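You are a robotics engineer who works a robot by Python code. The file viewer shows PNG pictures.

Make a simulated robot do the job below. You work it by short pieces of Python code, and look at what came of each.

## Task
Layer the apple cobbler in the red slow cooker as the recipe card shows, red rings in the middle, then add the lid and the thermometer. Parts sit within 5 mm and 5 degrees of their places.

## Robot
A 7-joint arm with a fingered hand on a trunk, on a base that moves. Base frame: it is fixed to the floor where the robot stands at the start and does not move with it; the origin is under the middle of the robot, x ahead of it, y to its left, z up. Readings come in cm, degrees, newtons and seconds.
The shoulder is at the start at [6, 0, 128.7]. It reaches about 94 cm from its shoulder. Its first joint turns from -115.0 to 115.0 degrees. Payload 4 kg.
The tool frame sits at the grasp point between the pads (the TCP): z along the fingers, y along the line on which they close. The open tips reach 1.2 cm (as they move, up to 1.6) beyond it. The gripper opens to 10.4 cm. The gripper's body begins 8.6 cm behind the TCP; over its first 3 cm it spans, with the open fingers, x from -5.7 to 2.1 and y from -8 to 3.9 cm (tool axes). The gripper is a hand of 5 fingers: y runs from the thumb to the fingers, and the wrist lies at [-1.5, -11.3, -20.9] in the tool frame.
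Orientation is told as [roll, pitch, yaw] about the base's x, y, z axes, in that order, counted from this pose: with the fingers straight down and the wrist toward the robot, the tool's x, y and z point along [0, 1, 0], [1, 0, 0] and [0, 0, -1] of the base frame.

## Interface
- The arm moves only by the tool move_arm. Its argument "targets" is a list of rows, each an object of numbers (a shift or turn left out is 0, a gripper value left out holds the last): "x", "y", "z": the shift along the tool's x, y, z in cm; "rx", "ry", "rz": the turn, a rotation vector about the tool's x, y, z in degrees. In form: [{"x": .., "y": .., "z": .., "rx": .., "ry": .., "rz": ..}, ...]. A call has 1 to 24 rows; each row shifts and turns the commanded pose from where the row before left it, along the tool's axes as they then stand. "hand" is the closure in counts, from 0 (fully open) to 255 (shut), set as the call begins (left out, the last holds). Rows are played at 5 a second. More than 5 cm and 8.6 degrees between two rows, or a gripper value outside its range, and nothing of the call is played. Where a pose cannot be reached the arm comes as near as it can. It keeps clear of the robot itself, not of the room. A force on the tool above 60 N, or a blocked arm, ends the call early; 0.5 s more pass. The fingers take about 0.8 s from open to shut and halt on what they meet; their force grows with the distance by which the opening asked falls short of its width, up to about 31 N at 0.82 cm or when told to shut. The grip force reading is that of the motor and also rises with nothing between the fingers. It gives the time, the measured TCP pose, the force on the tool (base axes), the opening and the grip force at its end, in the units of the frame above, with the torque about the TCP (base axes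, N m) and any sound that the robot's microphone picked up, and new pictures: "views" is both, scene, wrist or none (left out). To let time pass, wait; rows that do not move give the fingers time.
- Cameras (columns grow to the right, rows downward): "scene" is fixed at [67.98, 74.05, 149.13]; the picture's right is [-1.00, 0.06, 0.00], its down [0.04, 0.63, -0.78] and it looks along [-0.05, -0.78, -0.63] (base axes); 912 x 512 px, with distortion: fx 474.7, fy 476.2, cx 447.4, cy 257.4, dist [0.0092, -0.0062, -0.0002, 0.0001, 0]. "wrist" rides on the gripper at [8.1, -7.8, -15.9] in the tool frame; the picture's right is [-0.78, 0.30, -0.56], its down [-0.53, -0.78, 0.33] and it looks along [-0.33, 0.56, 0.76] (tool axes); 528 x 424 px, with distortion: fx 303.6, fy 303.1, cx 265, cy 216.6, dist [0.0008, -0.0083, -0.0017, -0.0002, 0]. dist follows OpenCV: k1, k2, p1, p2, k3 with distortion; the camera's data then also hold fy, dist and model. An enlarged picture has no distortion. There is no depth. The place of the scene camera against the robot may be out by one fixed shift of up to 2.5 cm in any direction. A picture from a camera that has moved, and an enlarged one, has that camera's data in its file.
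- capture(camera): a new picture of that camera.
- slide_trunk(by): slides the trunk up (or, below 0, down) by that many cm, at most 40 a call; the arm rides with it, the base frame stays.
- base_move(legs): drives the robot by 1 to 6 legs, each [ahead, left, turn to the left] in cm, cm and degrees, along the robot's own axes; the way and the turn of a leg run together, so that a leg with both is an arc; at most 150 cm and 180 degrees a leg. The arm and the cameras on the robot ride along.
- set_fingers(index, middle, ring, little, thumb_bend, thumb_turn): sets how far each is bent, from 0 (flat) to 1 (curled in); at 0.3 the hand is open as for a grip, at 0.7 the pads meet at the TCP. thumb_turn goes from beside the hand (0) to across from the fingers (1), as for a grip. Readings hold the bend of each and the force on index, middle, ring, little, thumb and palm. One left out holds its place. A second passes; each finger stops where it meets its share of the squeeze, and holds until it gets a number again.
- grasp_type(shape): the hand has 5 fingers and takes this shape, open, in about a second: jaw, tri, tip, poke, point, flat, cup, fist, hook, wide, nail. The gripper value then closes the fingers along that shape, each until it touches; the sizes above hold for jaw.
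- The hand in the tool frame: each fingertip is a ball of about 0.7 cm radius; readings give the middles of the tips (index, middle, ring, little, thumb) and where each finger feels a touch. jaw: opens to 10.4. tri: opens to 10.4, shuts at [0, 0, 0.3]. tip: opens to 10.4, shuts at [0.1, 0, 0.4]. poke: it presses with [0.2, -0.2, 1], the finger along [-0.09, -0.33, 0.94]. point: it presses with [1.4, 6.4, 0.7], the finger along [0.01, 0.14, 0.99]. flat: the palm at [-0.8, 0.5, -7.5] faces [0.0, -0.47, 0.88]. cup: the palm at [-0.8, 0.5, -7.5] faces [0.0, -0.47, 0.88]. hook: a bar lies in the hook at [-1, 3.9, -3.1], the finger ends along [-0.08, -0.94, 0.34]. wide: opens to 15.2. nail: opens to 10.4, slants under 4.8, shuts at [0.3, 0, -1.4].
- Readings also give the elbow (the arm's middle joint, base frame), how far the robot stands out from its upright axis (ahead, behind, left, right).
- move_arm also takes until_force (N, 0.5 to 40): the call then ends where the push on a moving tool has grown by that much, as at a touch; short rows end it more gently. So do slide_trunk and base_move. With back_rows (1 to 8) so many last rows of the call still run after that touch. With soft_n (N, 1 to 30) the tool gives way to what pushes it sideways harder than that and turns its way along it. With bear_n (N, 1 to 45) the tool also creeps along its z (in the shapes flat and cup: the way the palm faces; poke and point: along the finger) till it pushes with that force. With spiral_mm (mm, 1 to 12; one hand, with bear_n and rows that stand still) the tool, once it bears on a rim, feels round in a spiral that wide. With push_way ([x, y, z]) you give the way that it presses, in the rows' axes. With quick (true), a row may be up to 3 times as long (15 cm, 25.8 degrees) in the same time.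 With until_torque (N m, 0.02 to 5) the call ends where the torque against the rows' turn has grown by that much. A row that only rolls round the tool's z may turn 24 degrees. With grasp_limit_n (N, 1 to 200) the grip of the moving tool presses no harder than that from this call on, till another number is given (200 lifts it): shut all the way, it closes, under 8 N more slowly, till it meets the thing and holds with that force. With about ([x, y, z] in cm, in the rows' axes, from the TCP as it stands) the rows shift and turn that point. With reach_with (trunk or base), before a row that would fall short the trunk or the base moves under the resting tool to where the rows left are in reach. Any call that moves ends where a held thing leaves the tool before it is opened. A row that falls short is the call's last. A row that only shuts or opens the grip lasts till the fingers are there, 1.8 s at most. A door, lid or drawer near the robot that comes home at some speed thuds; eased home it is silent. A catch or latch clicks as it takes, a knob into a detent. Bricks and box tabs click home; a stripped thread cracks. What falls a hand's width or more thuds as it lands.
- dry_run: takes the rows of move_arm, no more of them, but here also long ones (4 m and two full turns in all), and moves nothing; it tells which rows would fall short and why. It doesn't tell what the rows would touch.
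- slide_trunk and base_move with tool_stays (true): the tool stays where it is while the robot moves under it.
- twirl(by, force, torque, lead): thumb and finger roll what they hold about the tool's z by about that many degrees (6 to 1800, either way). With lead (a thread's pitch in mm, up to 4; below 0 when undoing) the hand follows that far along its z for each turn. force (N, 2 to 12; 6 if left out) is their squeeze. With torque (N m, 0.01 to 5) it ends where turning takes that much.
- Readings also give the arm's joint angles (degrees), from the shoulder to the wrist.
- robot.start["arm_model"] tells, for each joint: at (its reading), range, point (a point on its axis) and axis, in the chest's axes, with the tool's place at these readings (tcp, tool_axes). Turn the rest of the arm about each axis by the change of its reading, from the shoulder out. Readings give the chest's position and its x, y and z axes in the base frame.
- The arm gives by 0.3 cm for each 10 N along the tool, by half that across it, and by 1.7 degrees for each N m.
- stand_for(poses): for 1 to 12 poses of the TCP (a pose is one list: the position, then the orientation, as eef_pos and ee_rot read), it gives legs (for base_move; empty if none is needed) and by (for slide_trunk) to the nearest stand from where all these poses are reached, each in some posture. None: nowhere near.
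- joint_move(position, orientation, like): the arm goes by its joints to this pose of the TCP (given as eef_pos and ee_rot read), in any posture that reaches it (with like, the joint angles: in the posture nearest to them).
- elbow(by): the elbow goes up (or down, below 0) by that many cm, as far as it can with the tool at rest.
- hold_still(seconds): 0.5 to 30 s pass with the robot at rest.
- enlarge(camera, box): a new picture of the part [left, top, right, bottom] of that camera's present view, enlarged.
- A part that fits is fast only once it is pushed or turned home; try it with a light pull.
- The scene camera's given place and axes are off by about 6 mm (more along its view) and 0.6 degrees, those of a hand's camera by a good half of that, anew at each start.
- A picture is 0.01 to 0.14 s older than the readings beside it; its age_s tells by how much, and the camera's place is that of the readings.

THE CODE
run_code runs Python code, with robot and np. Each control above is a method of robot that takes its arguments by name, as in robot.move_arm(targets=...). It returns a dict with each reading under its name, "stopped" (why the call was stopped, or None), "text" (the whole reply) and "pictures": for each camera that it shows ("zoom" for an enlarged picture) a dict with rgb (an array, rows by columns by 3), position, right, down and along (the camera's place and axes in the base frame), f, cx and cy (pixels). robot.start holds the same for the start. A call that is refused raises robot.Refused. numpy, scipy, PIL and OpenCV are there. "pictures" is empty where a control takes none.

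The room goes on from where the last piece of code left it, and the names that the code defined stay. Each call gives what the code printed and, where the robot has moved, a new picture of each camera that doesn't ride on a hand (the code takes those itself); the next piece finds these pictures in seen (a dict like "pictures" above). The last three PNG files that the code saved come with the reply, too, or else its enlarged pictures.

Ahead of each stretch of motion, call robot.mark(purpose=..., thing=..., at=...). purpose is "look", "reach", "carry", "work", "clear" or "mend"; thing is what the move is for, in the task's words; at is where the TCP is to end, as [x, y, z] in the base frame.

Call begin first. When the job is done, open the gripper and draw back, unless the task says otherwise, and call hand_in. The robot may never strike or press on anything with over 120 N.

Request:
begin()

```text
The code runs in /workdir/runs/start0.
t: 0.0
eef_pos: [21.23, -38.85, 115.84]
ee_rot: [0.1, 0.2, 0.1]
wrist_force: [-0.3, -0.2, -0.1]
moment: [0.01, -0.01, -0.02]
opening: 10.33
finger_force: 0.1
shape: jaw
bend: [0.3, 0.3, 0.3, 0.3, 0.3, 0.97]
finger forces: [0.0, 0.0, 0.0, 0.0, 0.0, 0.1]
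fingertips: [[0.63, 5.79, 0.32], [-1.14, 5.9, 0.45], [-2.84, 5.84, 0.06], [-4.38, 5.75, -1.84], [0.0, -5.9, 0.17]]
joint angles: [87.3, 24.6, 3.2, 108.1, -133.9, -53.5, 65.2]
elbow: [6.59, -14.47, 160.59]
trunk travel left (down, up): [-86.7, 12.3]
robot x, y, heading: [0.05, 0.32, -0.2]
stands out: [28.7, 27.6, 27.6, 45.8]
chest position: [0.09, -0.08, 128.73]
chest axes: [[1.0, 0.0, -0.0002], [0.0, 1.0, 0.0007], [0.0002, -0.0007, 1.0]]
at 0 s; pictures: scene
```

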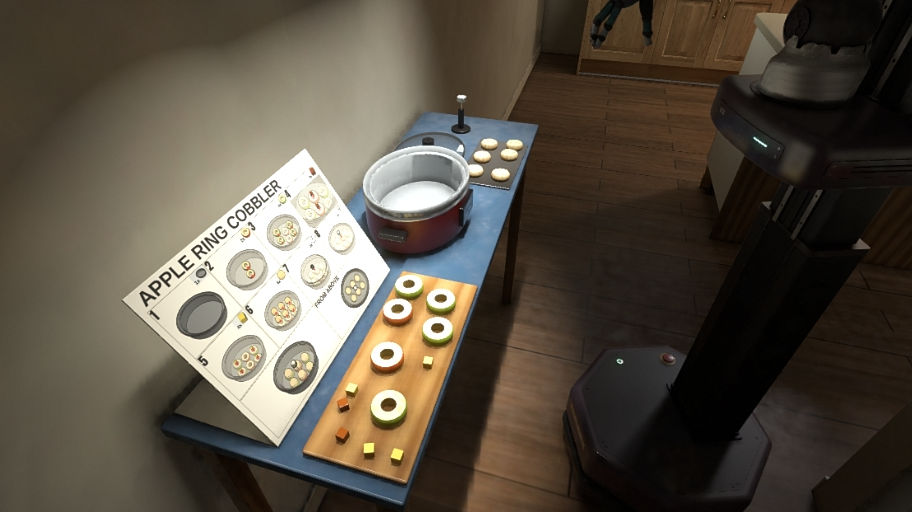

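```python
from PIL import Image
import cv2, json
print({k:v for k,v in robot.start.items() if k not in('pictures','text')})
def save(p,name):
    Image.fromarray(p['rgb']).save(name)
r=robot.enlarge(camera='scene',box=[110,140,400,450]); z=r['pictures']['zoom']; save(z,'card.png'); print({k:v for k,v in z.items() if k!='rgb'}, z['rgb'].shape)
r=robot.enlarge(camera='scene',box=[340,80,560,270]); z=r['pictures']['zoom']; save(z,'cooker.png')
r=robot.enlarge(camera='scene',box=[280,255,500,500]); z=r['pictures']['zoom']; save(z,'board.png')
```

```text
{'stopped': None, 't': 0.0, 'eef_pos': [21.23, -38.85, 115.84], 'ee_rot': [0.1, 0.2, 0.1], 'wrist_force': [-0.3, -0.2, -0.1], 'moment': [0.01, -0.01, -0.02], 'opening': 10.33, 'finger_force': 0.1, 'shape': 'jaw', 'bend': [0.3, 0.3, 0.3, 0.3, 0.3, 0.97], 'finger forces': [0.0, 0.0, 0.0, 0.0, 0.0, 0.1], 'fingertips': [[0.63, 5.79, 0.32], [-1.14, 5.9, 0.45], [-2.84, 5.84, 0.06], [-4.38, 5.75, -1.84], [0.0, -5.9, 0.17]], 'joint angles': [87.3, 24.6, 3.2, 108.1, -133.9, -53.5, 65.2], 'elbow': [6.59, -14.47, 160.59], 'trunk travel left (down, up)': [-86.7, 12.3], 'robot x, y, heading': [0.05, 0.32, -0.2], 'stands out': [28.7, 27.6, 27.6, 45.8], 'chest position': [0.09, -0.08, 128.73], 'chest axes': [[1.0, 0.0, -0.0002], [0.0, 1.0, 0.0007], [0.0002, -0.0007, 1.0]], 'arm_model': {'at': [87.29, 24.64, 3.22, 108.13, -133.88, -53.48, 65.18], 'range': [[-112.0, 112.0], [-18.0, 155.0], [-147.0, 147.0], [2.0, 152.0], [-164.0, 164.0], [-115.0, 115.0], [-172.0, 172.0]], 'point': [[5.98, 0.08, -9.99], [5.98, 0.09, 0.01], [6.18, -4.28, 9.56], [6.66, -14.47, 31.84], [7.65, -22.64, 24.24], [9.74, -40.01, 8.11], [13.95, -40.02, 2.52]], 'axis': [[0.0002, -0.0007, -1.0], [0.9989, 0.0473, 0.0002], [0.0195, -0.4158, 0.9092], [0.9949, 0.0981, 0.0235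], [0.088, -0.7299, -0.6779], [-0.7252, 0.4196, -0.5459], [0.6012, -0.0006, -0.7991]], 'slides': [False, False, False, False, False, False, False], 'tcp': [21.07, -38.53, -12.82], 'tool_axes': [[0.0003, 1.0, -0.0005], [1.0, -0.0003, -0.0007], [-0.0007, -0.0005, -1.0]]}}
{'position': array([ 67.98,  74.05, 149.13]), 'right': array([-0.9981,  0.0621,  0.    ]), 'down': array([ 0.0389,  0.626 , -0.7788]), 'along': array([-0.0483, -0.7773, -0.6272]), 'f': 790.1, 'cx': 775.3, 'cy': 194.6, 'age_s': 0.018} (514, 912, 3)
at 0 s; pictures: card.png, cooker.png, board.png
```

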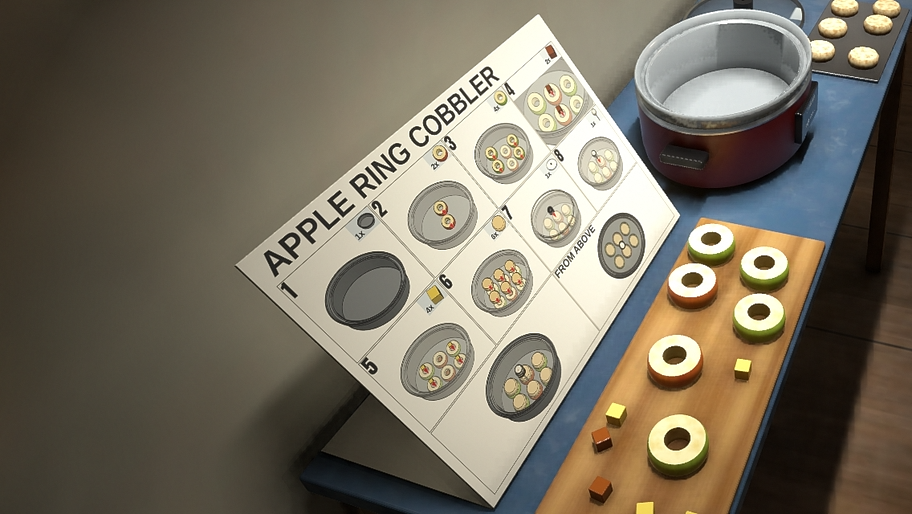

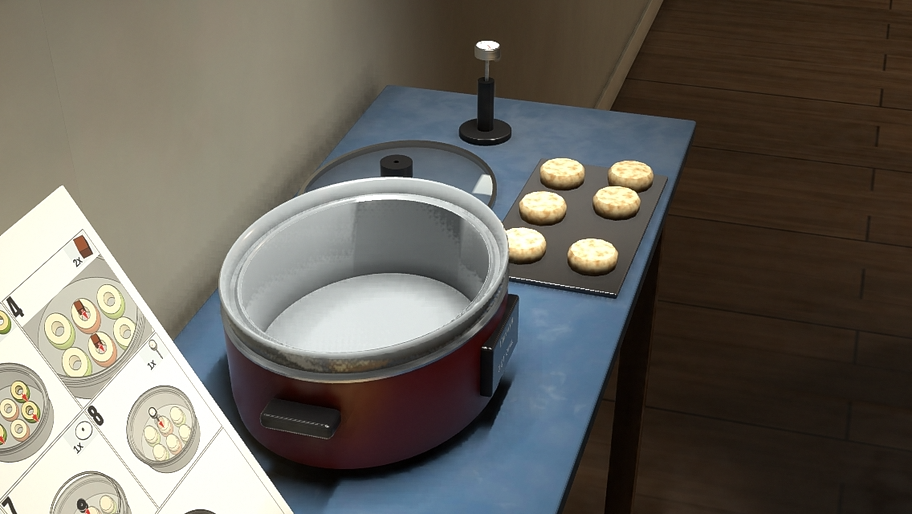

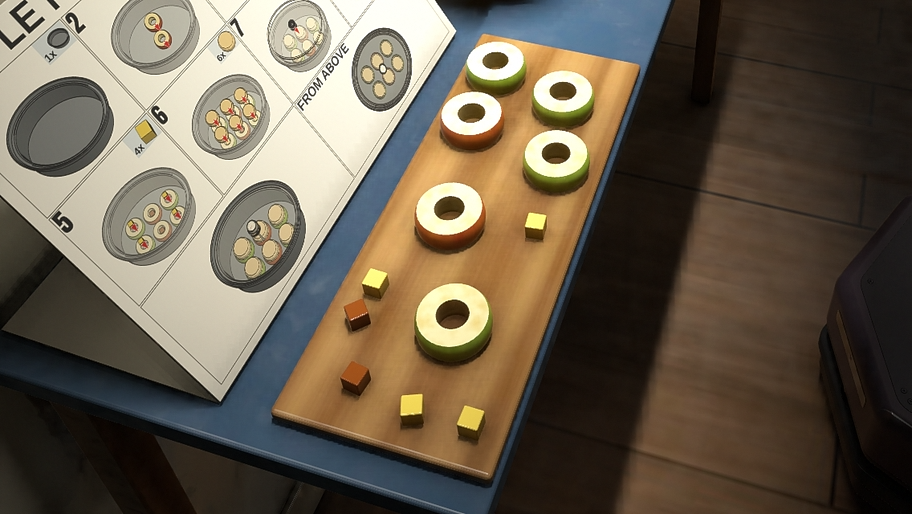

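```python
S=robot.start['pictures']['scene']
print({k:v for k,v in S.items() if k!='rgb'})
F0=474.7; CX0=447.4; CY0=257.4
def mosaic(cam,box,scale=6,W=912,H=512,f0=F0,cx0=CX0,cy0=CY0):
    # returns undistorted pinhole mosaic + camera data
    l,t,r_,b=box
    bw,bh=W/scale,H/scale
    out=np.zeros((int((b-t)*scale),int((r_-l)*scale),3),np.float32); wsum=np.zeros(out.shape[:2],np.float32)
    f=f0*scale; cx=(cx0-l)*scale; cy=(cy0-t)*scale
    xs=np.arange(l,r_-10,bw-12); ys=np.arange(t,b-10,bh-12)
    for y in ys:
        for x in xs:
            x=min(x,W-bw); y=min(y,H-bh)
            z=robot.enlarge(camera=cam,box=[int(x),int(y),int(x+bw),int(y+bh)])['pictures']['zoom']
            s=f/z['f']
            M=np.array([[s,0,cx-s*z['cx']],[0,s,cy-s*z['cy']]])
            im=cv2.warpAffine(z['rgb'].astype(np.float32),M,(out.shape[1],out.shape[0]),flags=cv2.INTER_LINEAR)
            m=cv2.warpAffine(np.ones(z['rgb'].shape[:2],np.float32),M,(out.shape[1],out.shape[0]),flags=cv2.INTER_LINEAR)
            m2=(m>0.999).astype(np.float32)
            out+=im*m2[...,None]; wsum+=m2
    out/=np.maximum(wsum,1e-6)[...,None]
    return dict(rgb=out.clip(0,255).astype(np.uint8),f=f,cx=cx,cy=cy,position=z['position'],right=z['right'],down=z['down'],along=z['along'])
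MC=mosaic('scene',[110,140,400,455])
save(MC,'cardm.png'); print(MC['rgb'].shape)
```

```text
{'position': array([ 67.98,  74.05, 149.13]), 'right': array([-0.9981,  0.0621,  0.    ]), 'down': array([ 0.0389,  0.626 , -0.7788]), 'along': array([-0.0483, -0.7773, -0.6272]), 'f': 474.7, 'cx': 447.4, 'cy': 257.4, 'fy': 476.2, 'dist': array([ 0.0092, -0.0062, -0.0002,  0.0001,  0.    ]), 'model': 'radial', 'age_s': 0.018}
(1890, 1740, 3)
at 0 s; pictures: cardm.png
```

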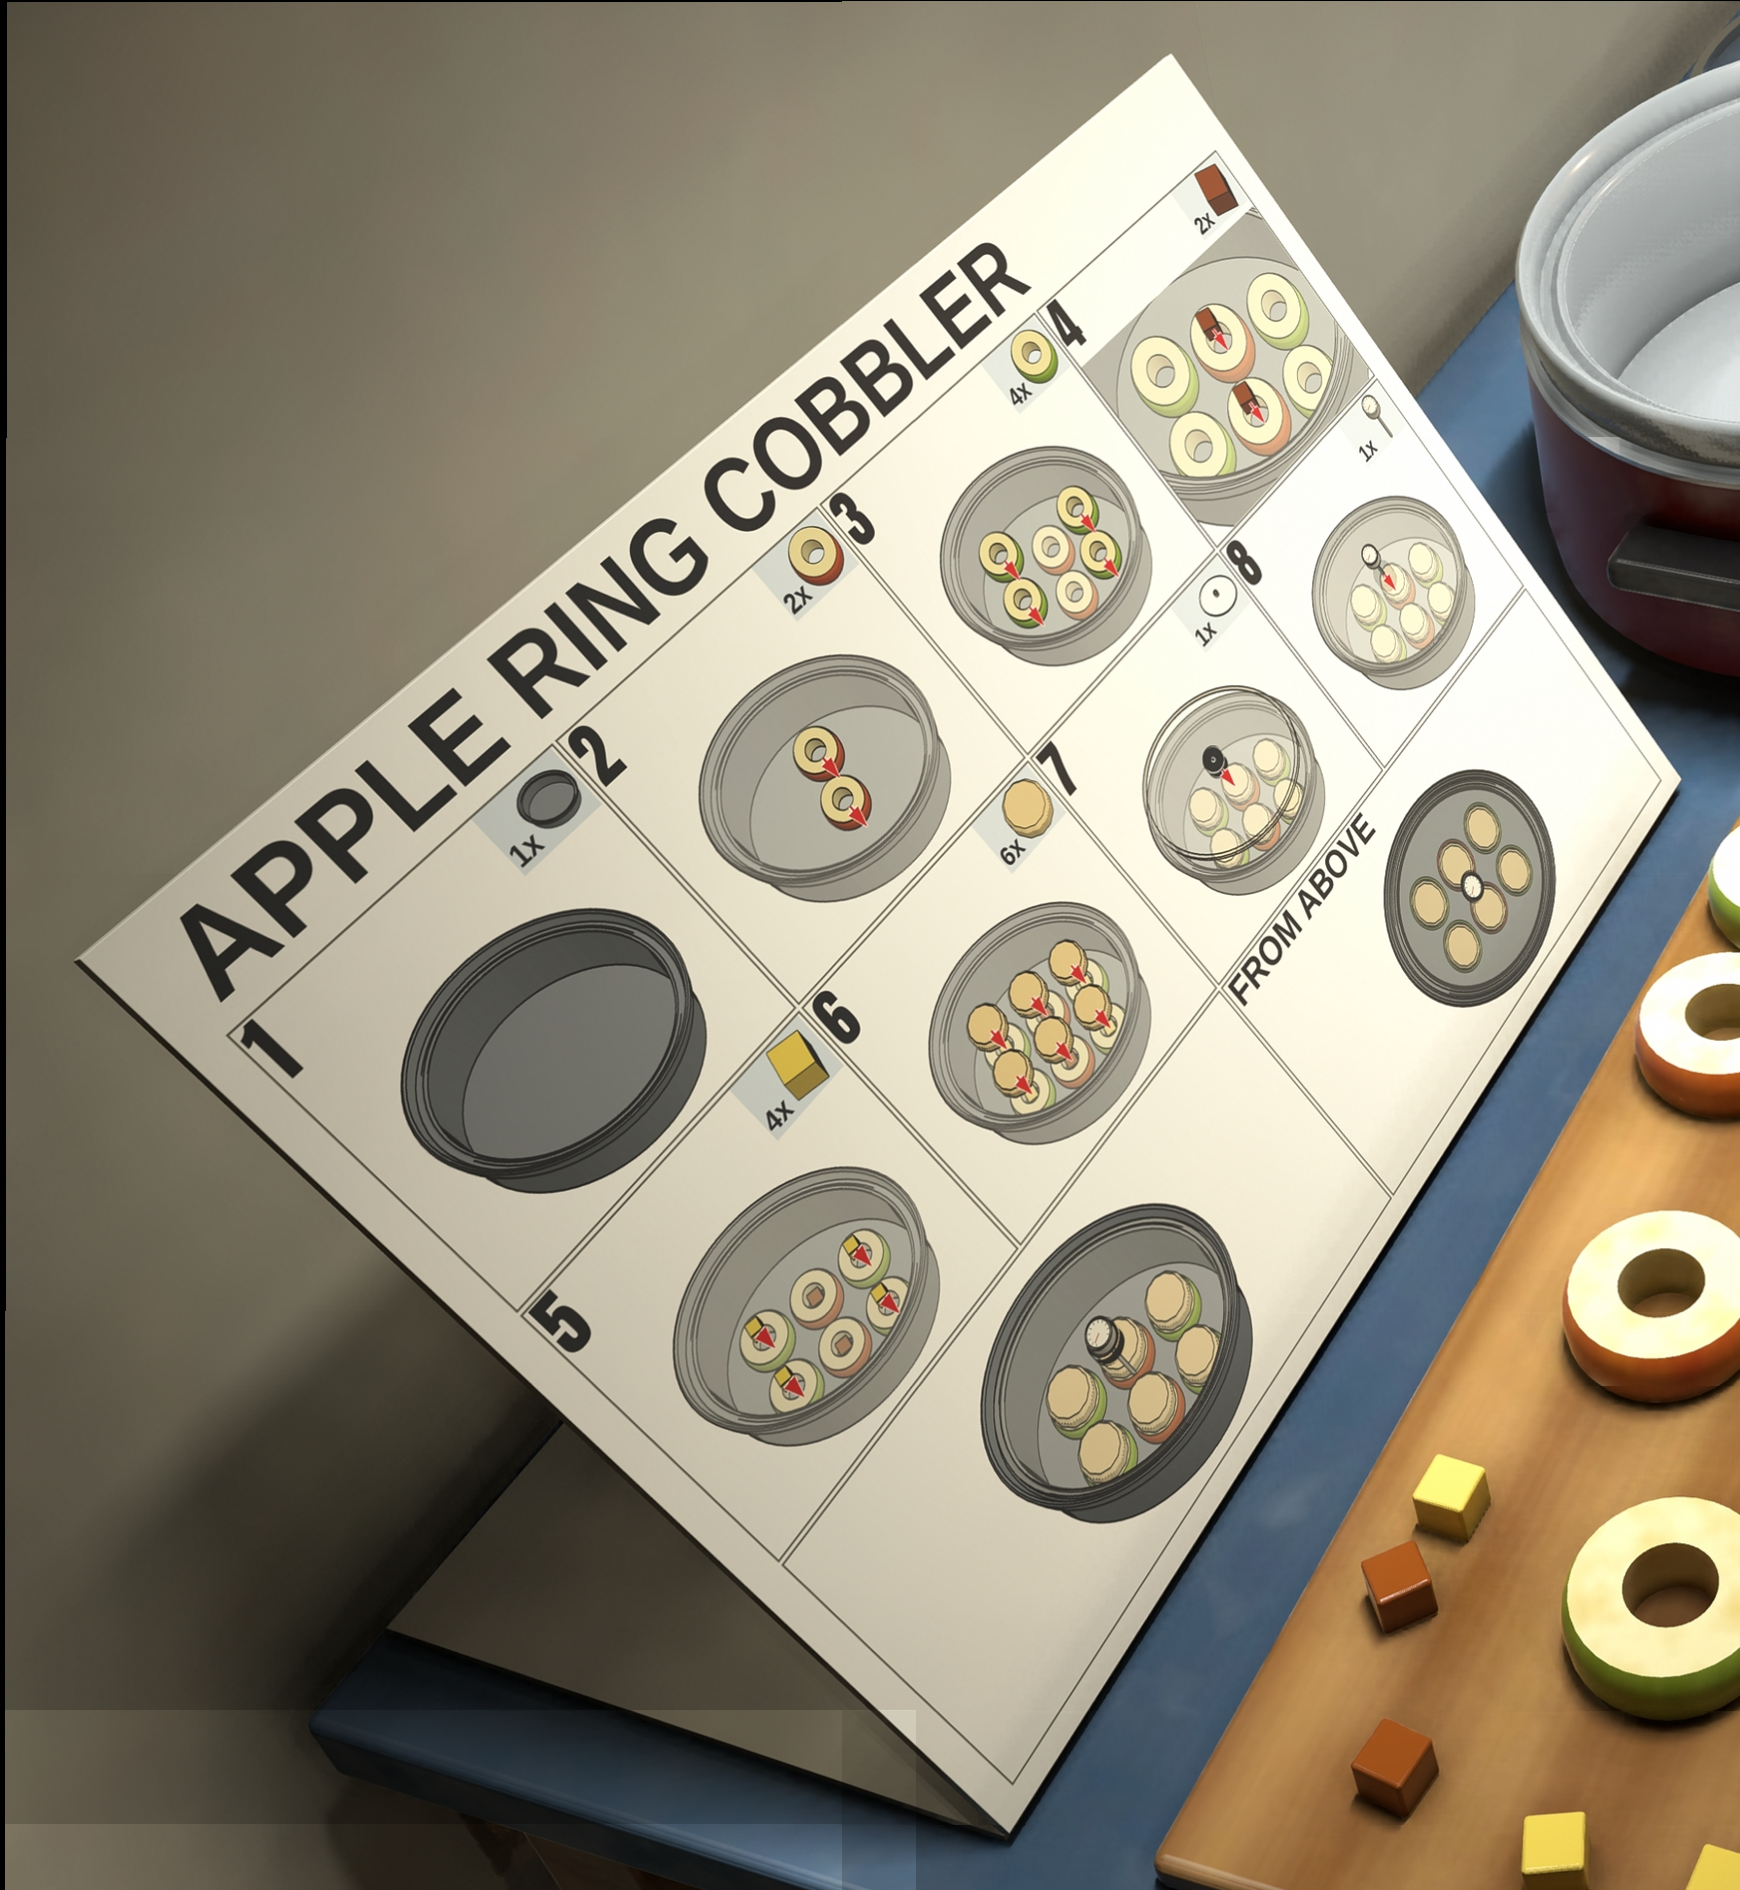

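```python
from scipy.optimize import least_squares
def ray(c,u,v):
    d=np.array(c['along'])+np.array(c['right'])*(u-c['cx'])/c['f']+np.array(c['down'])*(v-c['cy'])/c.get('fy',c['f'])
    return d/np.linalg.norm(d)
def hit(c,u,v,z):
    d=ray(c,u,v); p=np.array(c['position']); return p+d*(z-p[2])/d[2]
def proj(c,P):
    P=np.atleast_2d(P)-np.array(c['position'])
    zc=P@np.array(c['along'])
    return np.stack([c['cx']+c['f']*(P@np.array(c['right']))/zc, c['cy']+c.get('fy',c['f'])*(P@np.array(c['down']))/zc],-1)
cor=np.array([[78,960],[1172,54],[1680,778],[1011,1834]],float)
R=[ray(MC,*p) for p in cor]
# parallelogram: a*R0 - b*R1 + c*R2 - d*R3=0
A=np.stack([R[0],-R[1],R[2],-R[3]],1); _,_,Vt=np.linalg.svd(A); s=Vt[-1]; s/=s[0]
Pc=np.array([s[i]*R[i] for i in range(4)])
w=Pc[1]-Pc[0]; h=Pc[3]-Pc[0]
print(np.linalg.norm(w)/np.linalg.norm(h), np.degrees(np.arccos(w@h/np.linalg.norm(w)/np.linalg.norm(h))), w/np.linalg.norm(w), h/np.linalg.norm(h))
asp=np.linalg.norm(w)/np.linalg.norm(h)
Wd=2000; Hd=int(Wd/asp)
Hm=cv2.getPerspectiveTransform(cor.astype(np.float32),np.float32([[0,0],[Wd,0],[Wd,Wd/asp],[0,Wd/asp]]))
card=cv2.warpPerspective(MC['rgb'],Hm,(Wd,Hd),flags=cv2.INTER_CUBIC)
Image.fromarray(card).save('cardflat.png')
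```

```text
1.4061940708761318 89.6817939200076 [-0.36391225 -0.93139705  0.00821064] [-0.46575593  0.16835739 -0.86875037]
at 0 s; pictures: cardflat.png
```

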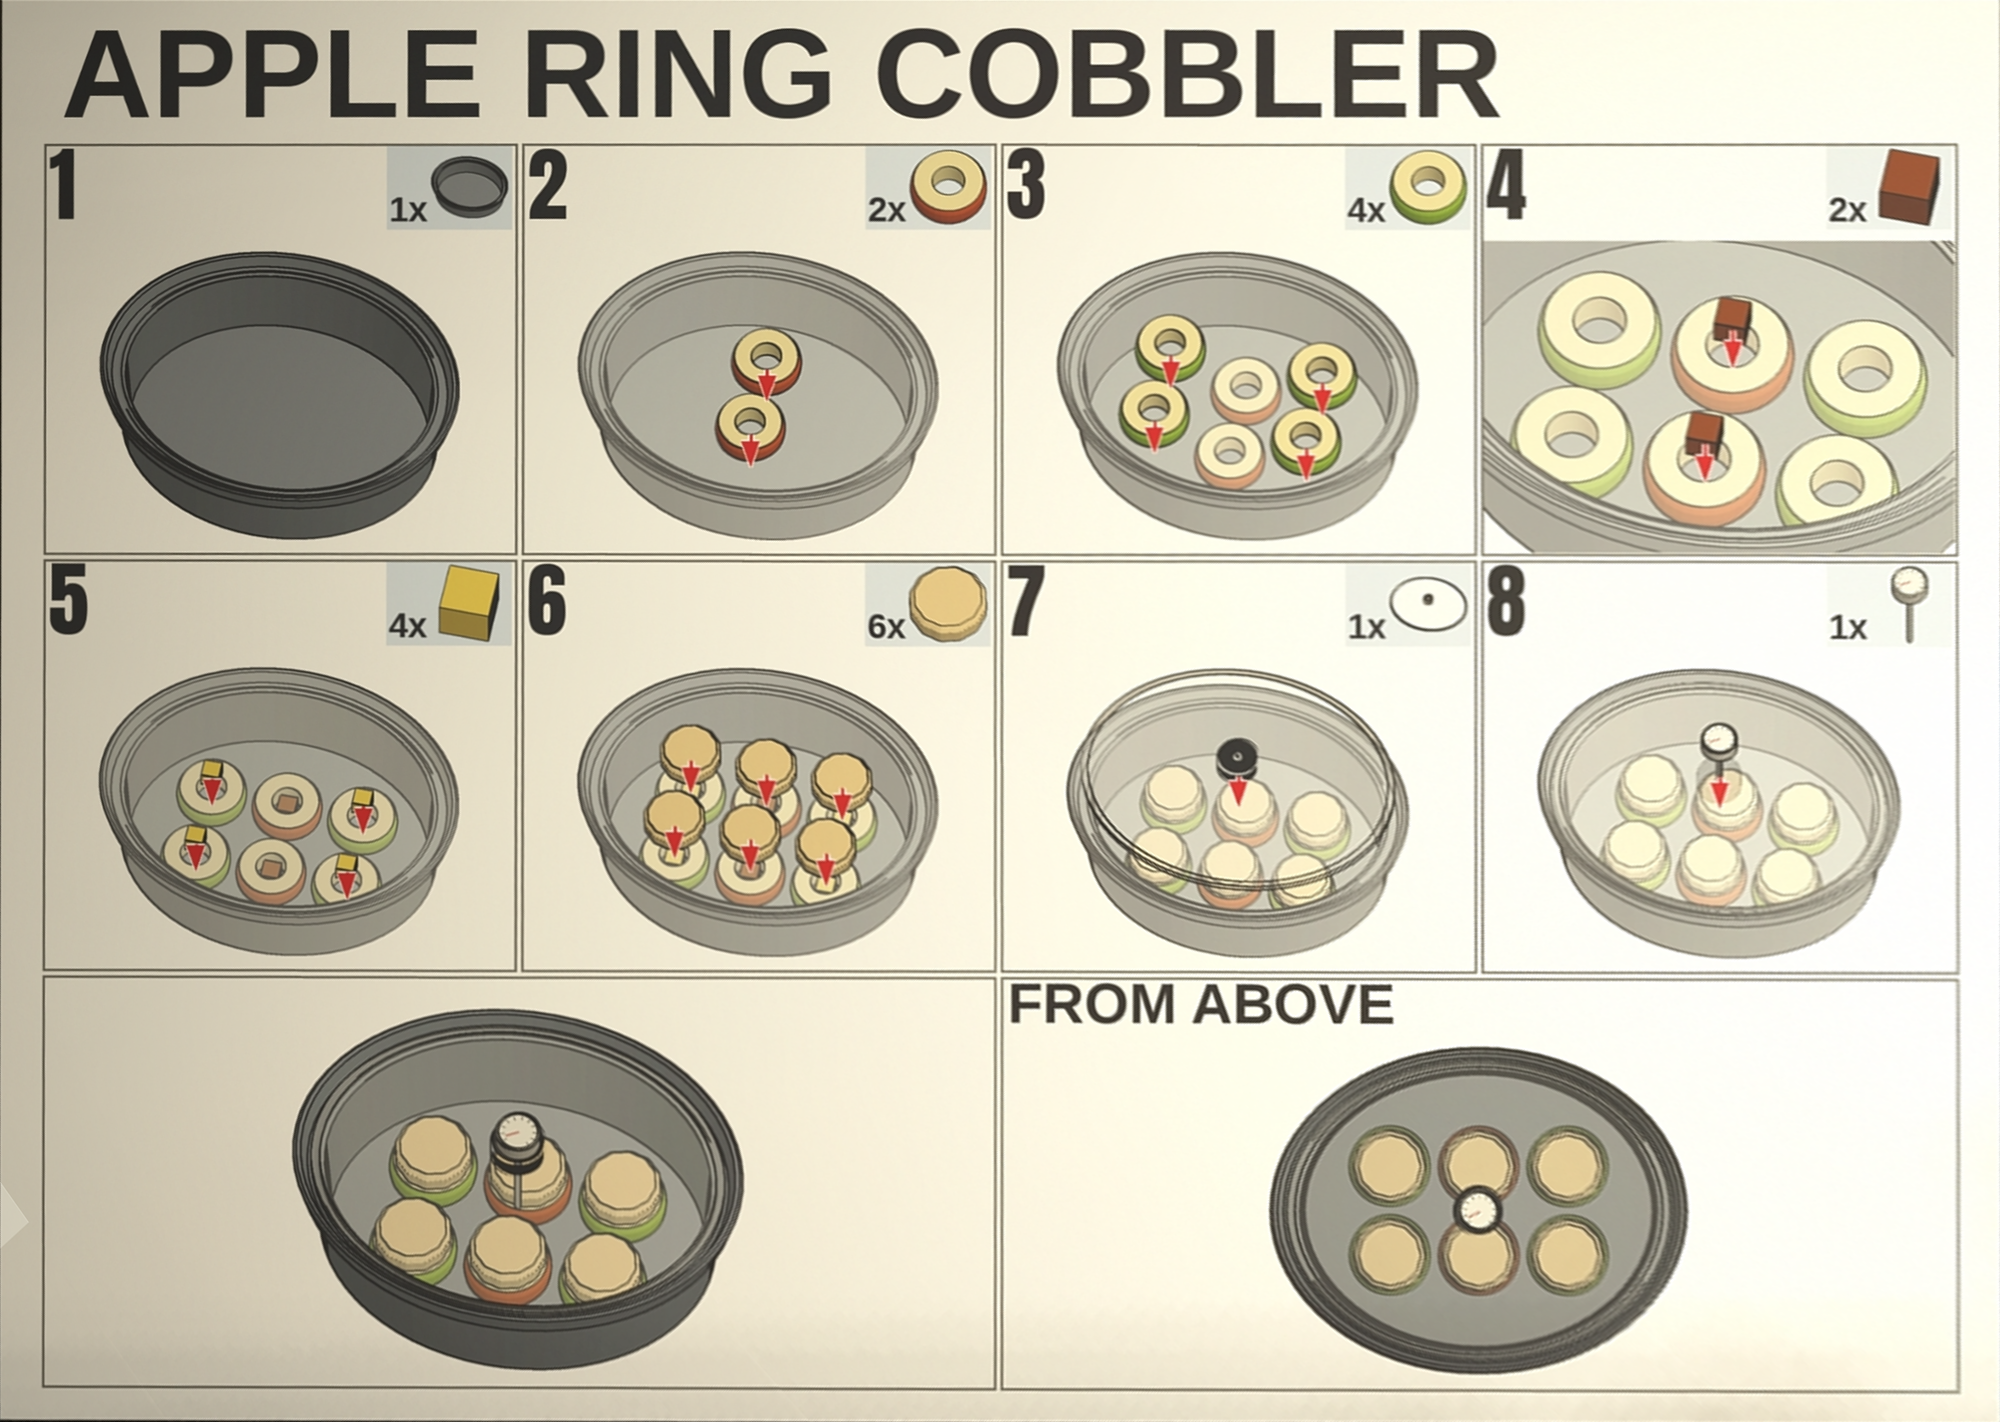

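```python
M1=mosaic('scene',[345,85,550,265]); save(M1,'m1.png')
M2=mosaic('scene',[290,260,490,495]); save(M2,'m2.png')
T=np.array([[3,0,-1230*3],[0,3,-1020*3],[0,0,1.]])
Image.fromarray(cv2.warpPerspective(MC['rgb'],T@Hm,(1500,1140),flags=cv2.INTER_CUBIC)).save('above.png')
```

```text
at 0 s; pictures: m1.png, m2.png, above.png
```

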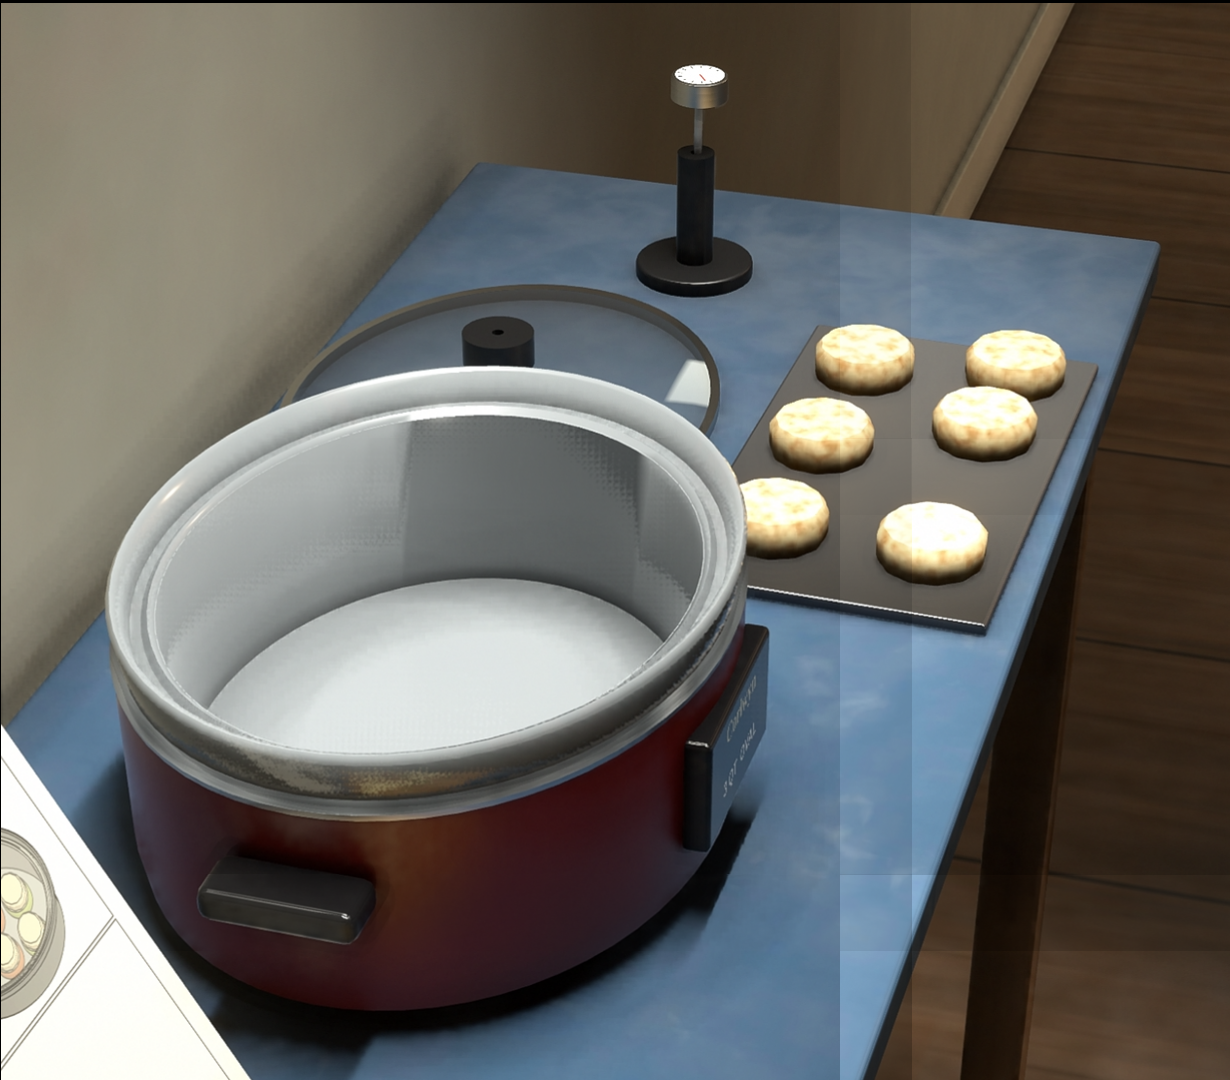

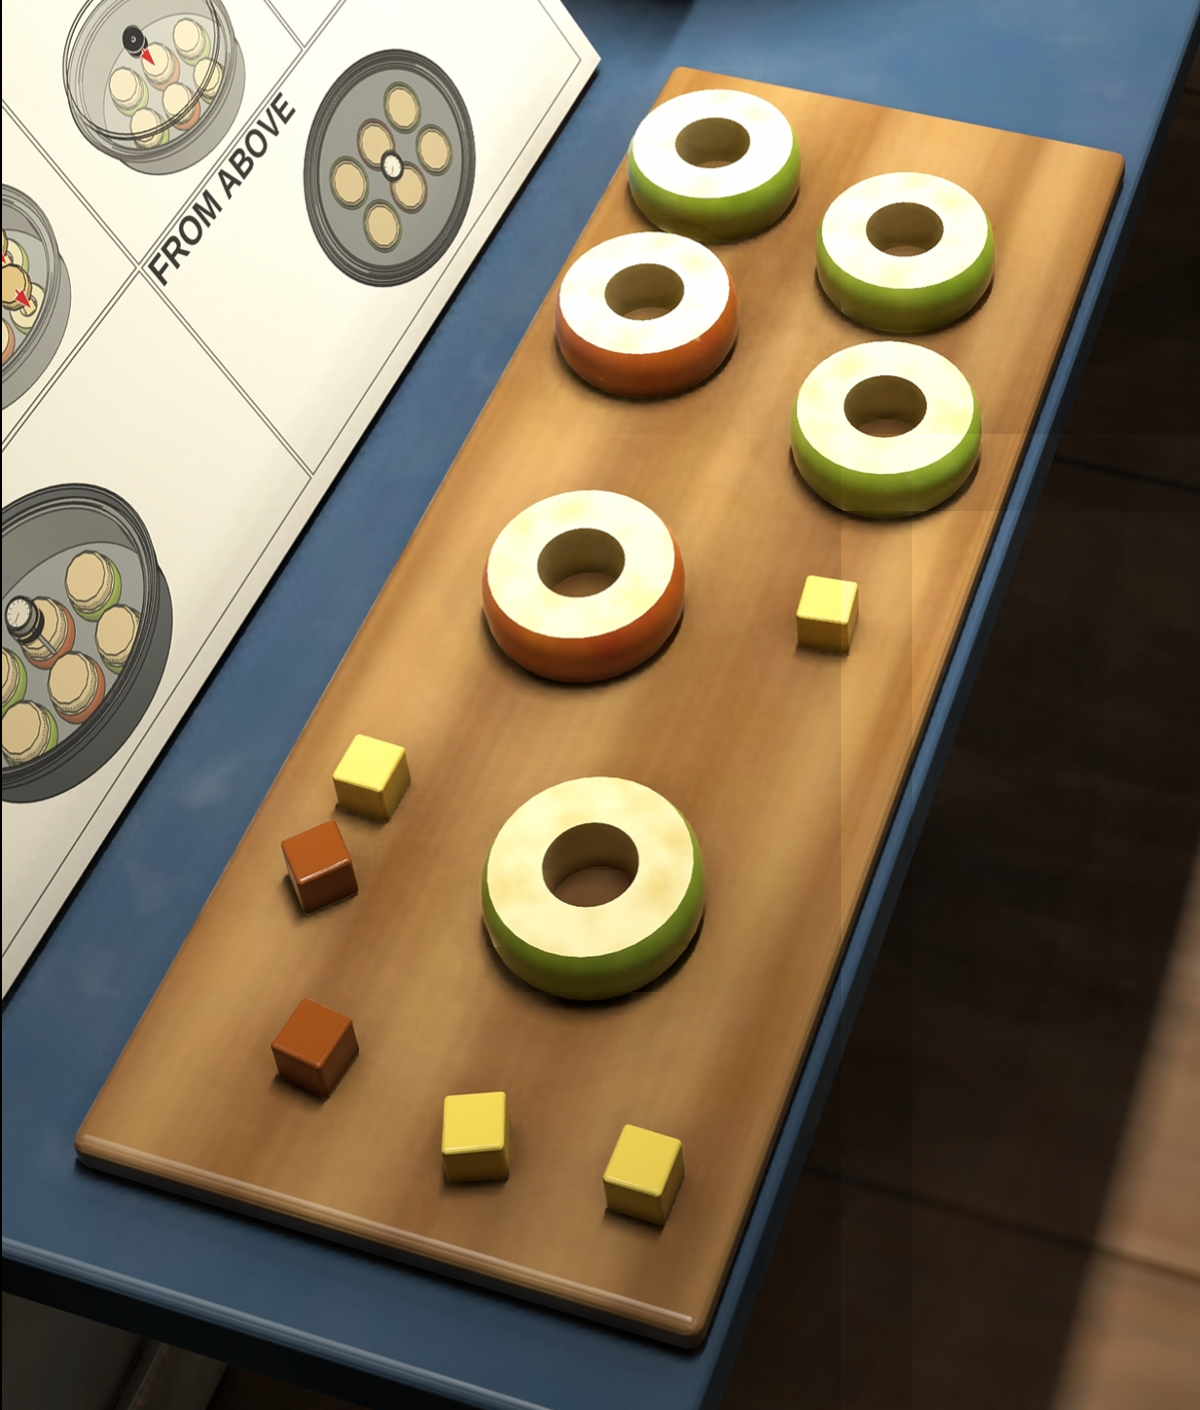

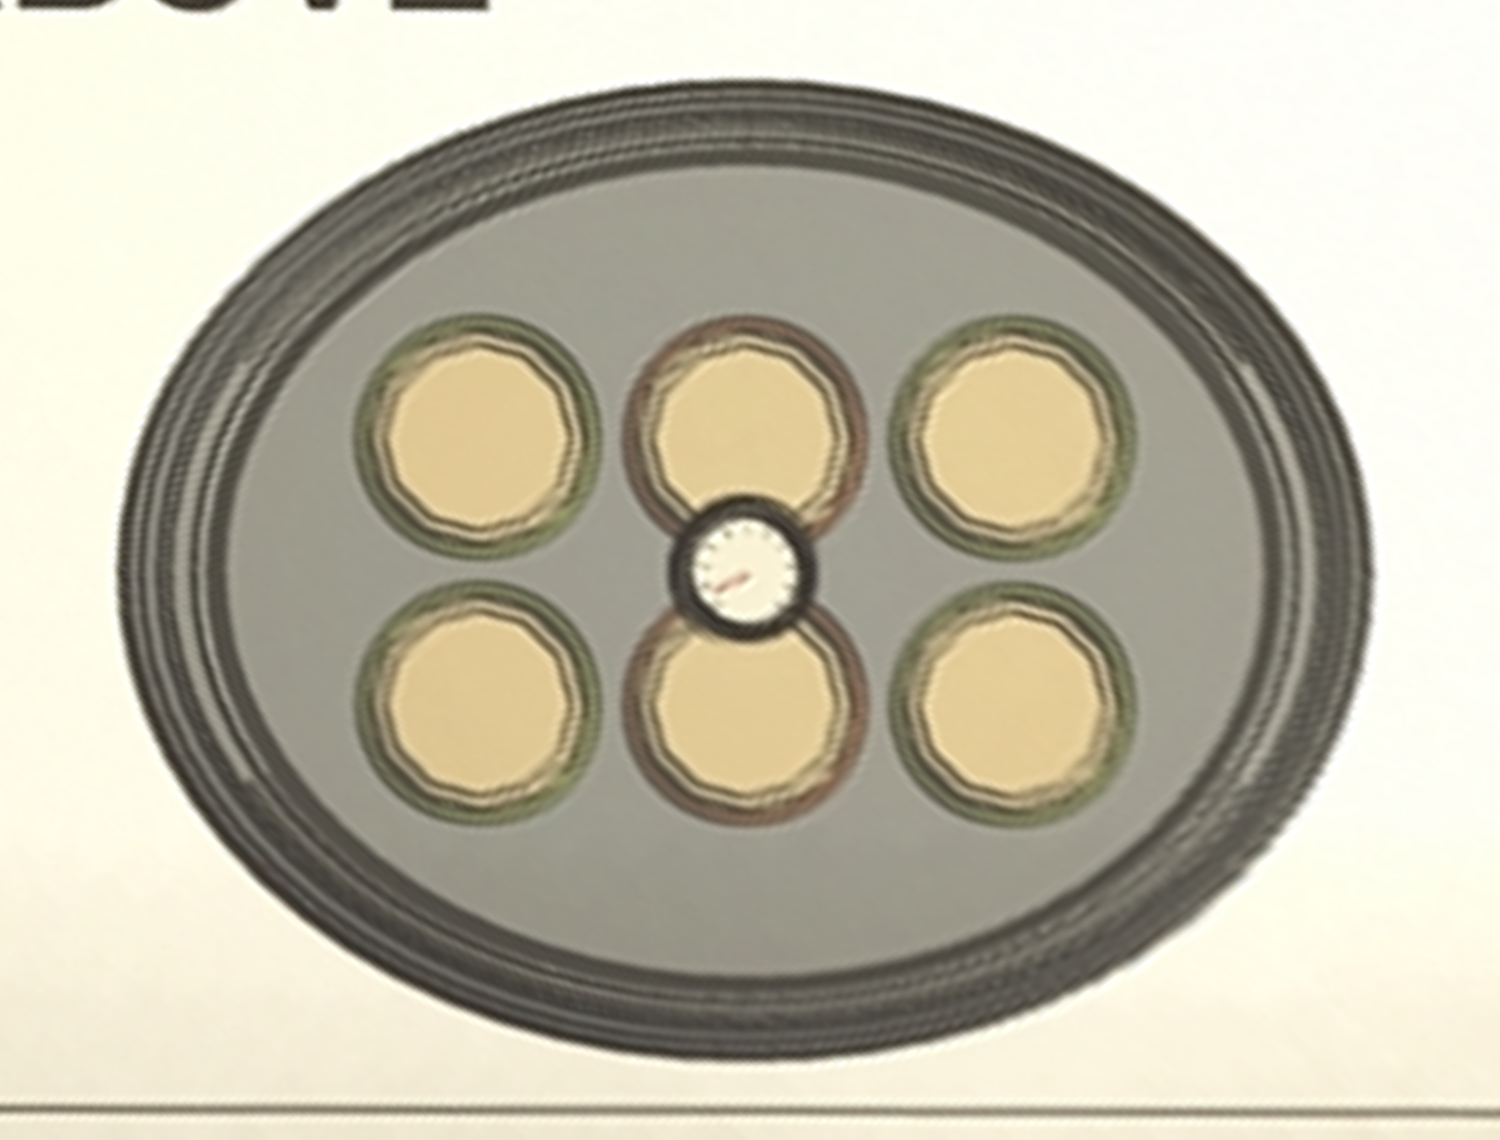

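```python
r=robot.capture(camera='wrist'); W0=r['pictures']['wrist']; print({k:v for k,v in W0.items() if k!='rgb'})
Image.fromarray(W0['rgb']).resize((1056,848),Image.LANCZOS).save('w0.png')
for zt in (72,75,78,80):
    print(zt,[hit(M1,*p,zt).round(1) for p in [(476,163),(1160,243)]],[hit(M2,*p,zt).round(1) for p in [(700,1375)]], hit(MC,310,1722,zt).round(1))
```

```text
{'position': array([ 13.3 , -30.55, 131.68]), 'right': array([ 0.2959, -0.7771,  0.5554]), 'down': array([-0.7771, -0.5339, -0.3331]), 'along': array([ 0.5555, -0.3331, -0.7619]), 'f': 303.6, 'cx': 265.0, 'cy': 216.6, 'fy': 303.1, 'dist': array([ 0.0008, -0.0083, -0.0017, -0.0002,  0.    ]), 'model': 'radial', 'age_s': 0.022}
72 [array([  65.7, -118.7,   72. ]), array([  21. , -102.3,   72. ])] [array([72.3, 37.5, 72. ])] [116.2  23.7  72. ]
75 [array([  65.7, -111.2,   75. ]), array([ 22.8, -95.5,  75. ])] [array([72.1, 39. , 75. ])] [114.3  25.7  75. ]
78 [array([  65.8, -103.7,   78. ]), array([ 24.6, -88.6,  78. ])] [array([72. , 40.4, 78. ])] [112.5  27.6  78. ]
80 [array([ 65.9, -98.7,  80. ]), array([ 25.9, -84. ,  80. ])] [array([71.8, 41.3, 80. ])] [111.2  28.9  80. ]
at 0 s; pictures: w0.png
```

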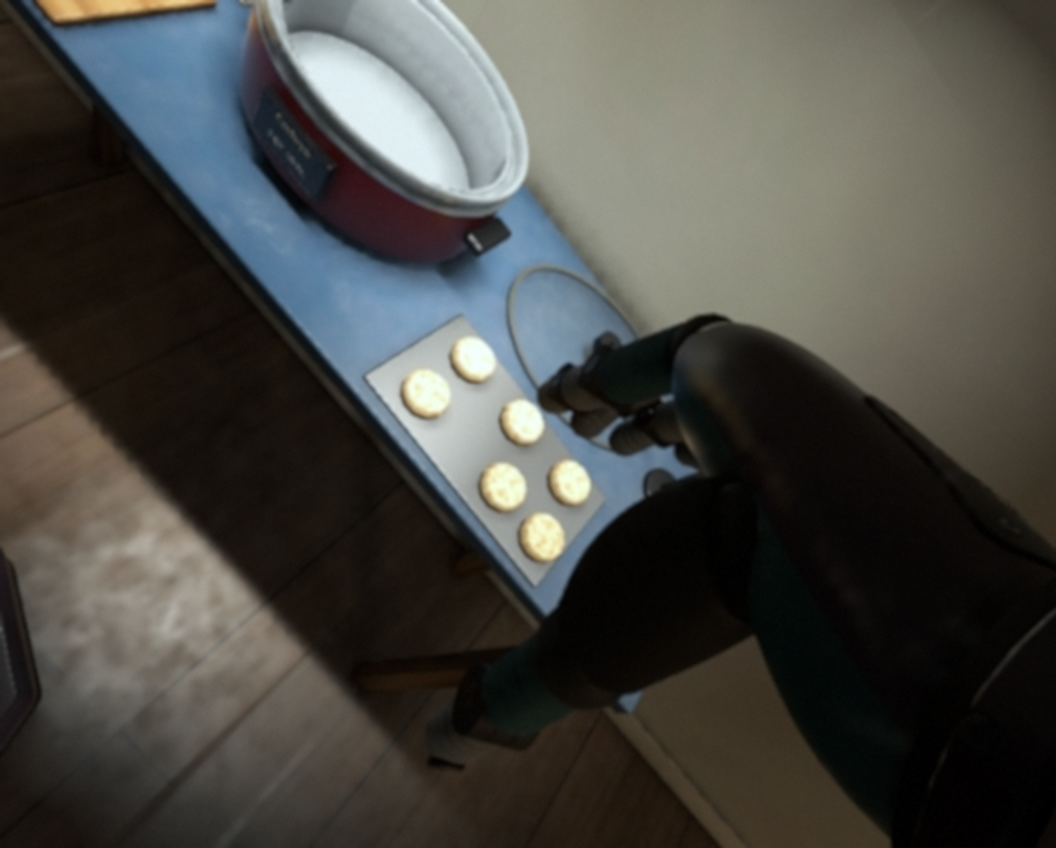

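```python
def wmosaic(box,scale=4):
    return mosaic('wrist',box,scale=scale,W=528,H=424,f0=303.6,cx0=265.0,cy0=216.6)
WM0=wmosaic([0,0,350,310],4); save(WM0,'wm0.png'); print(WM0['rgb'].shape)
```

```text
(1240, 1400, 3)
at 0 s; pictures: wm0.png
```

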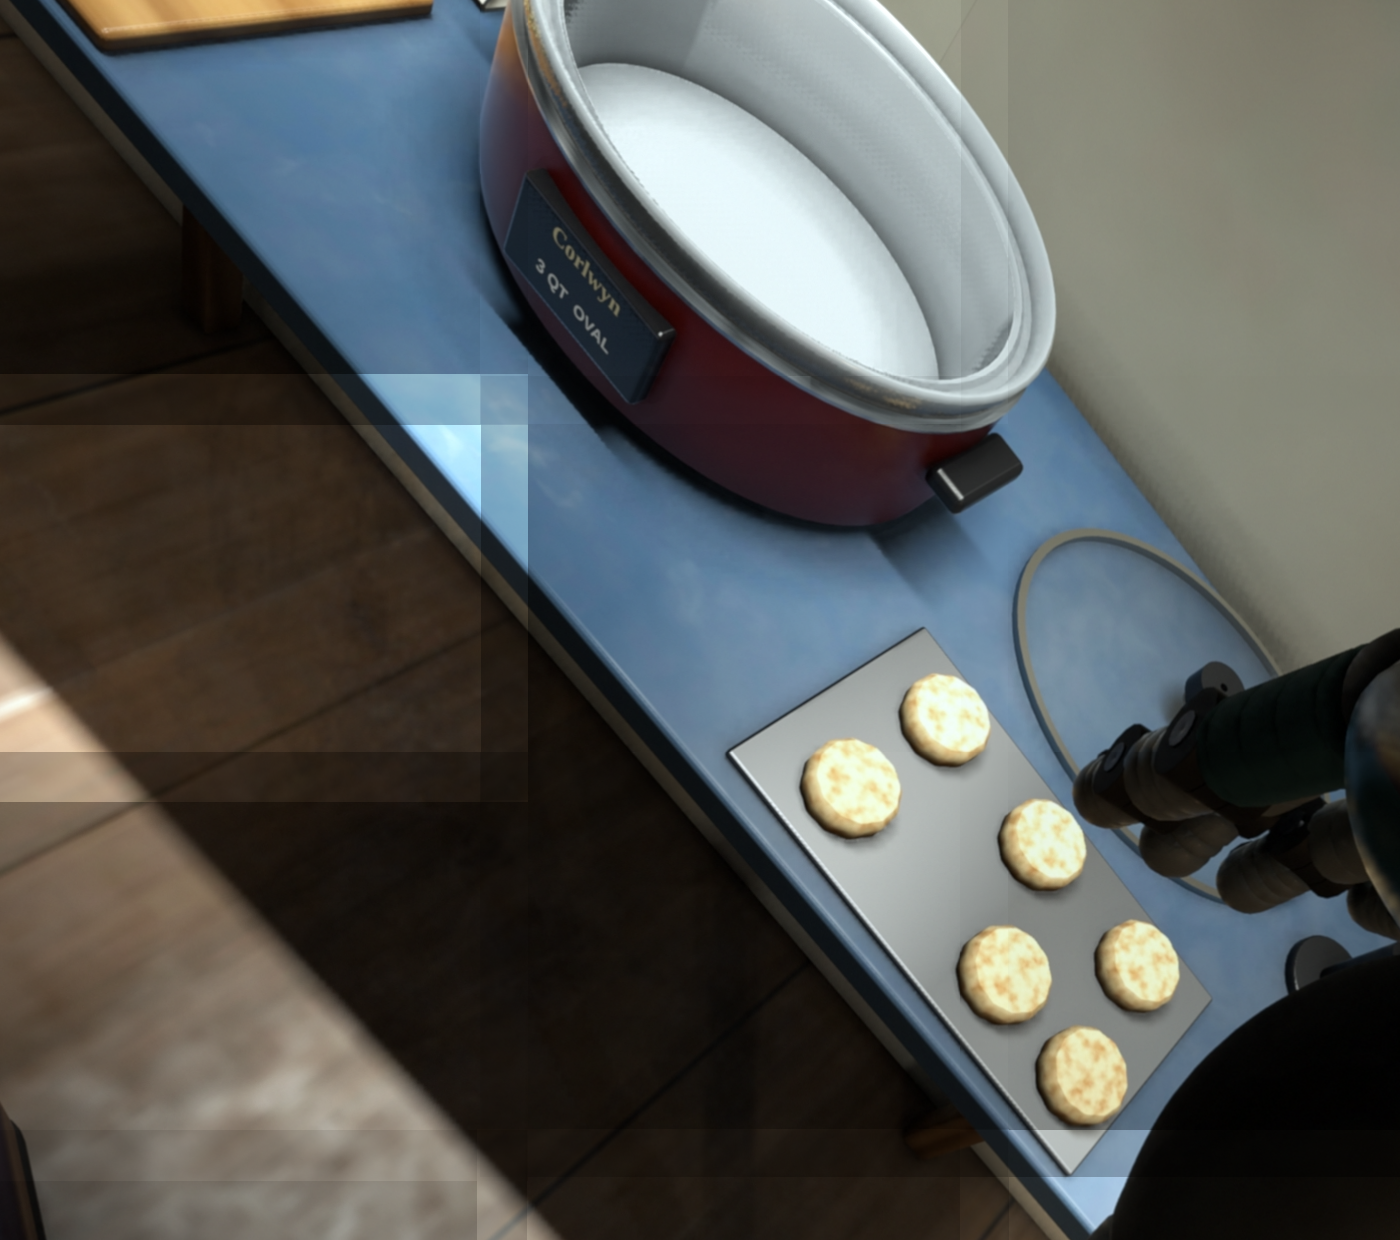

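```python
def tri(obs):
    A=np.zeros((3,3)); b=np.zeros(3)
    for c,(u,v) in obs:
        d=ray(c,u,v); Mx=np.eye(3)-np.outer(d,d); A+=Mx; b+=Mx@np.array(c['position'])
    P=np.linalg.solve(A,b)
    res=[np.linalg.norm(np.cross(P-np.array(c['position']),ray(c,*uv))) for c,uv in obs]
    return P,np.array(res)
pairs={'tray near-left':((985,625),(729,752)),'tray far':((1098,366),(1071,1173)),'tray far back':((818,325),(1211,999)),
'knobhole':((497,332),(1224,687)),'plate top1':((709,744),(529,176)),'plate top2':((768,628),(664,335)),'plate bot1':((706,850),(505,247)),
'bisc1':((932,529),(856,786)),'bisc2':((985,411),(1009,974)),'bisc3':((1016,352),(1086,1075)),'bisc4':((865,346),(1141,964)),'bisc5':((821,421),(1047,842))}
for k,(a,b) in pairs.items():
    P,res=tri([(M1,a),(WM0,b)]); print(k,P.round(2),res.round(2))
print(tri([(M2,(1120,158)),(WM0,(106,33))]),tri([(M2,(678,69)),(WM0,(430,0))]))
```

```text
tray near-left [ 44.11 -34.8   83.31] [0.71 0.71]
tray far [ 34.51 -57.97  84.26] [0.84 0.84]
tray far back [ 47.98 -63.69  83.79] [1.25 1.25]
knobhole [ 64.95 -56.82  86.93] [1.32 1.32]
plate top1 [ 58.34 -14.99  90.32] [0.78 0.78]
plate top2 [ 55.38 -22.85  90.6 ] [0.71 0.71]
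plate bot1 [ 58.44 -14.75  85.78] [0.67 0.67]
bisc1 [ 45.62 -40.46  84.85] [0.93 0.93]
bisc2 [ 41.4  -51.09  85.23] [1.04 1.04]
bisc3 [ 38.9  -56.63  85.54] [1.12 1.12]
bisc4 [ 46.3  -57.95  85.28] [1.26 1.26]
bisc5 [ 49.43 -50.61  85.01] [1.17 1.17]
(array([57.08803229,  1.93199501, 82.62524918]), array([0.40872498, 0.40872498])) (array([72.15917211, -3.3766074 , 82.55547831]), array([0.75223173, 0.75223173]))
at 0 s; pictures: none, as the robot has not moved
```

```python
from scipy.spatial.transform import Rotation as Ro
R0=np.array([[0,1,0],[1,0,0],[0,0,-1.]]).T
def rotm(rpy): return Ro.from_euler('xyz',rpy,degrees=True).as_matrix()@R0
def rpy_of(Rm): return Ro.from_matrix(Rm@R0.T).as_euler('xyz',degrees=True)
MH=robot.enlarge(camera='scene',box=[550,0,702,85])['pictures']['zoom']
im=(255*(MH['rgb']/255.)**0.5).astype(np.uint8).copy()
st=robot.start
tips=np.array(st['eef_pos'])+np.array(st['fingertips'])@rotm(st['ee_rot']).T
for p in proj(MH,tips): cv2.circle(im,(int(p[0]),int(p[1])),3,(255,0,0),-1); print(p)
Image.fromarray(im).resize((1824,1020),Image.LANCZOS).save('hand.png')
MA=mosaic('scene',[0,0,912,512],scale=2); Image.fromarray((255*(MA['rgb']/255.)**0.6).astype(np.uint8)).save('all.png')
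print([m for m in dir(robot) if not m.startswith('_')])
print(r.keys())
```

```text
[262.49823424 359.28952949]
[245.39149915 349.12620343]
[235.86884129 325.91572836]
[235.37956969 264.10596124]
[553.53635475 343.47381763]
['Refused', 'start']
dict_keys(['stopped', 'text', 'taken', 'pictures'])
at 0 s; pictures: hand.png, all.png
```

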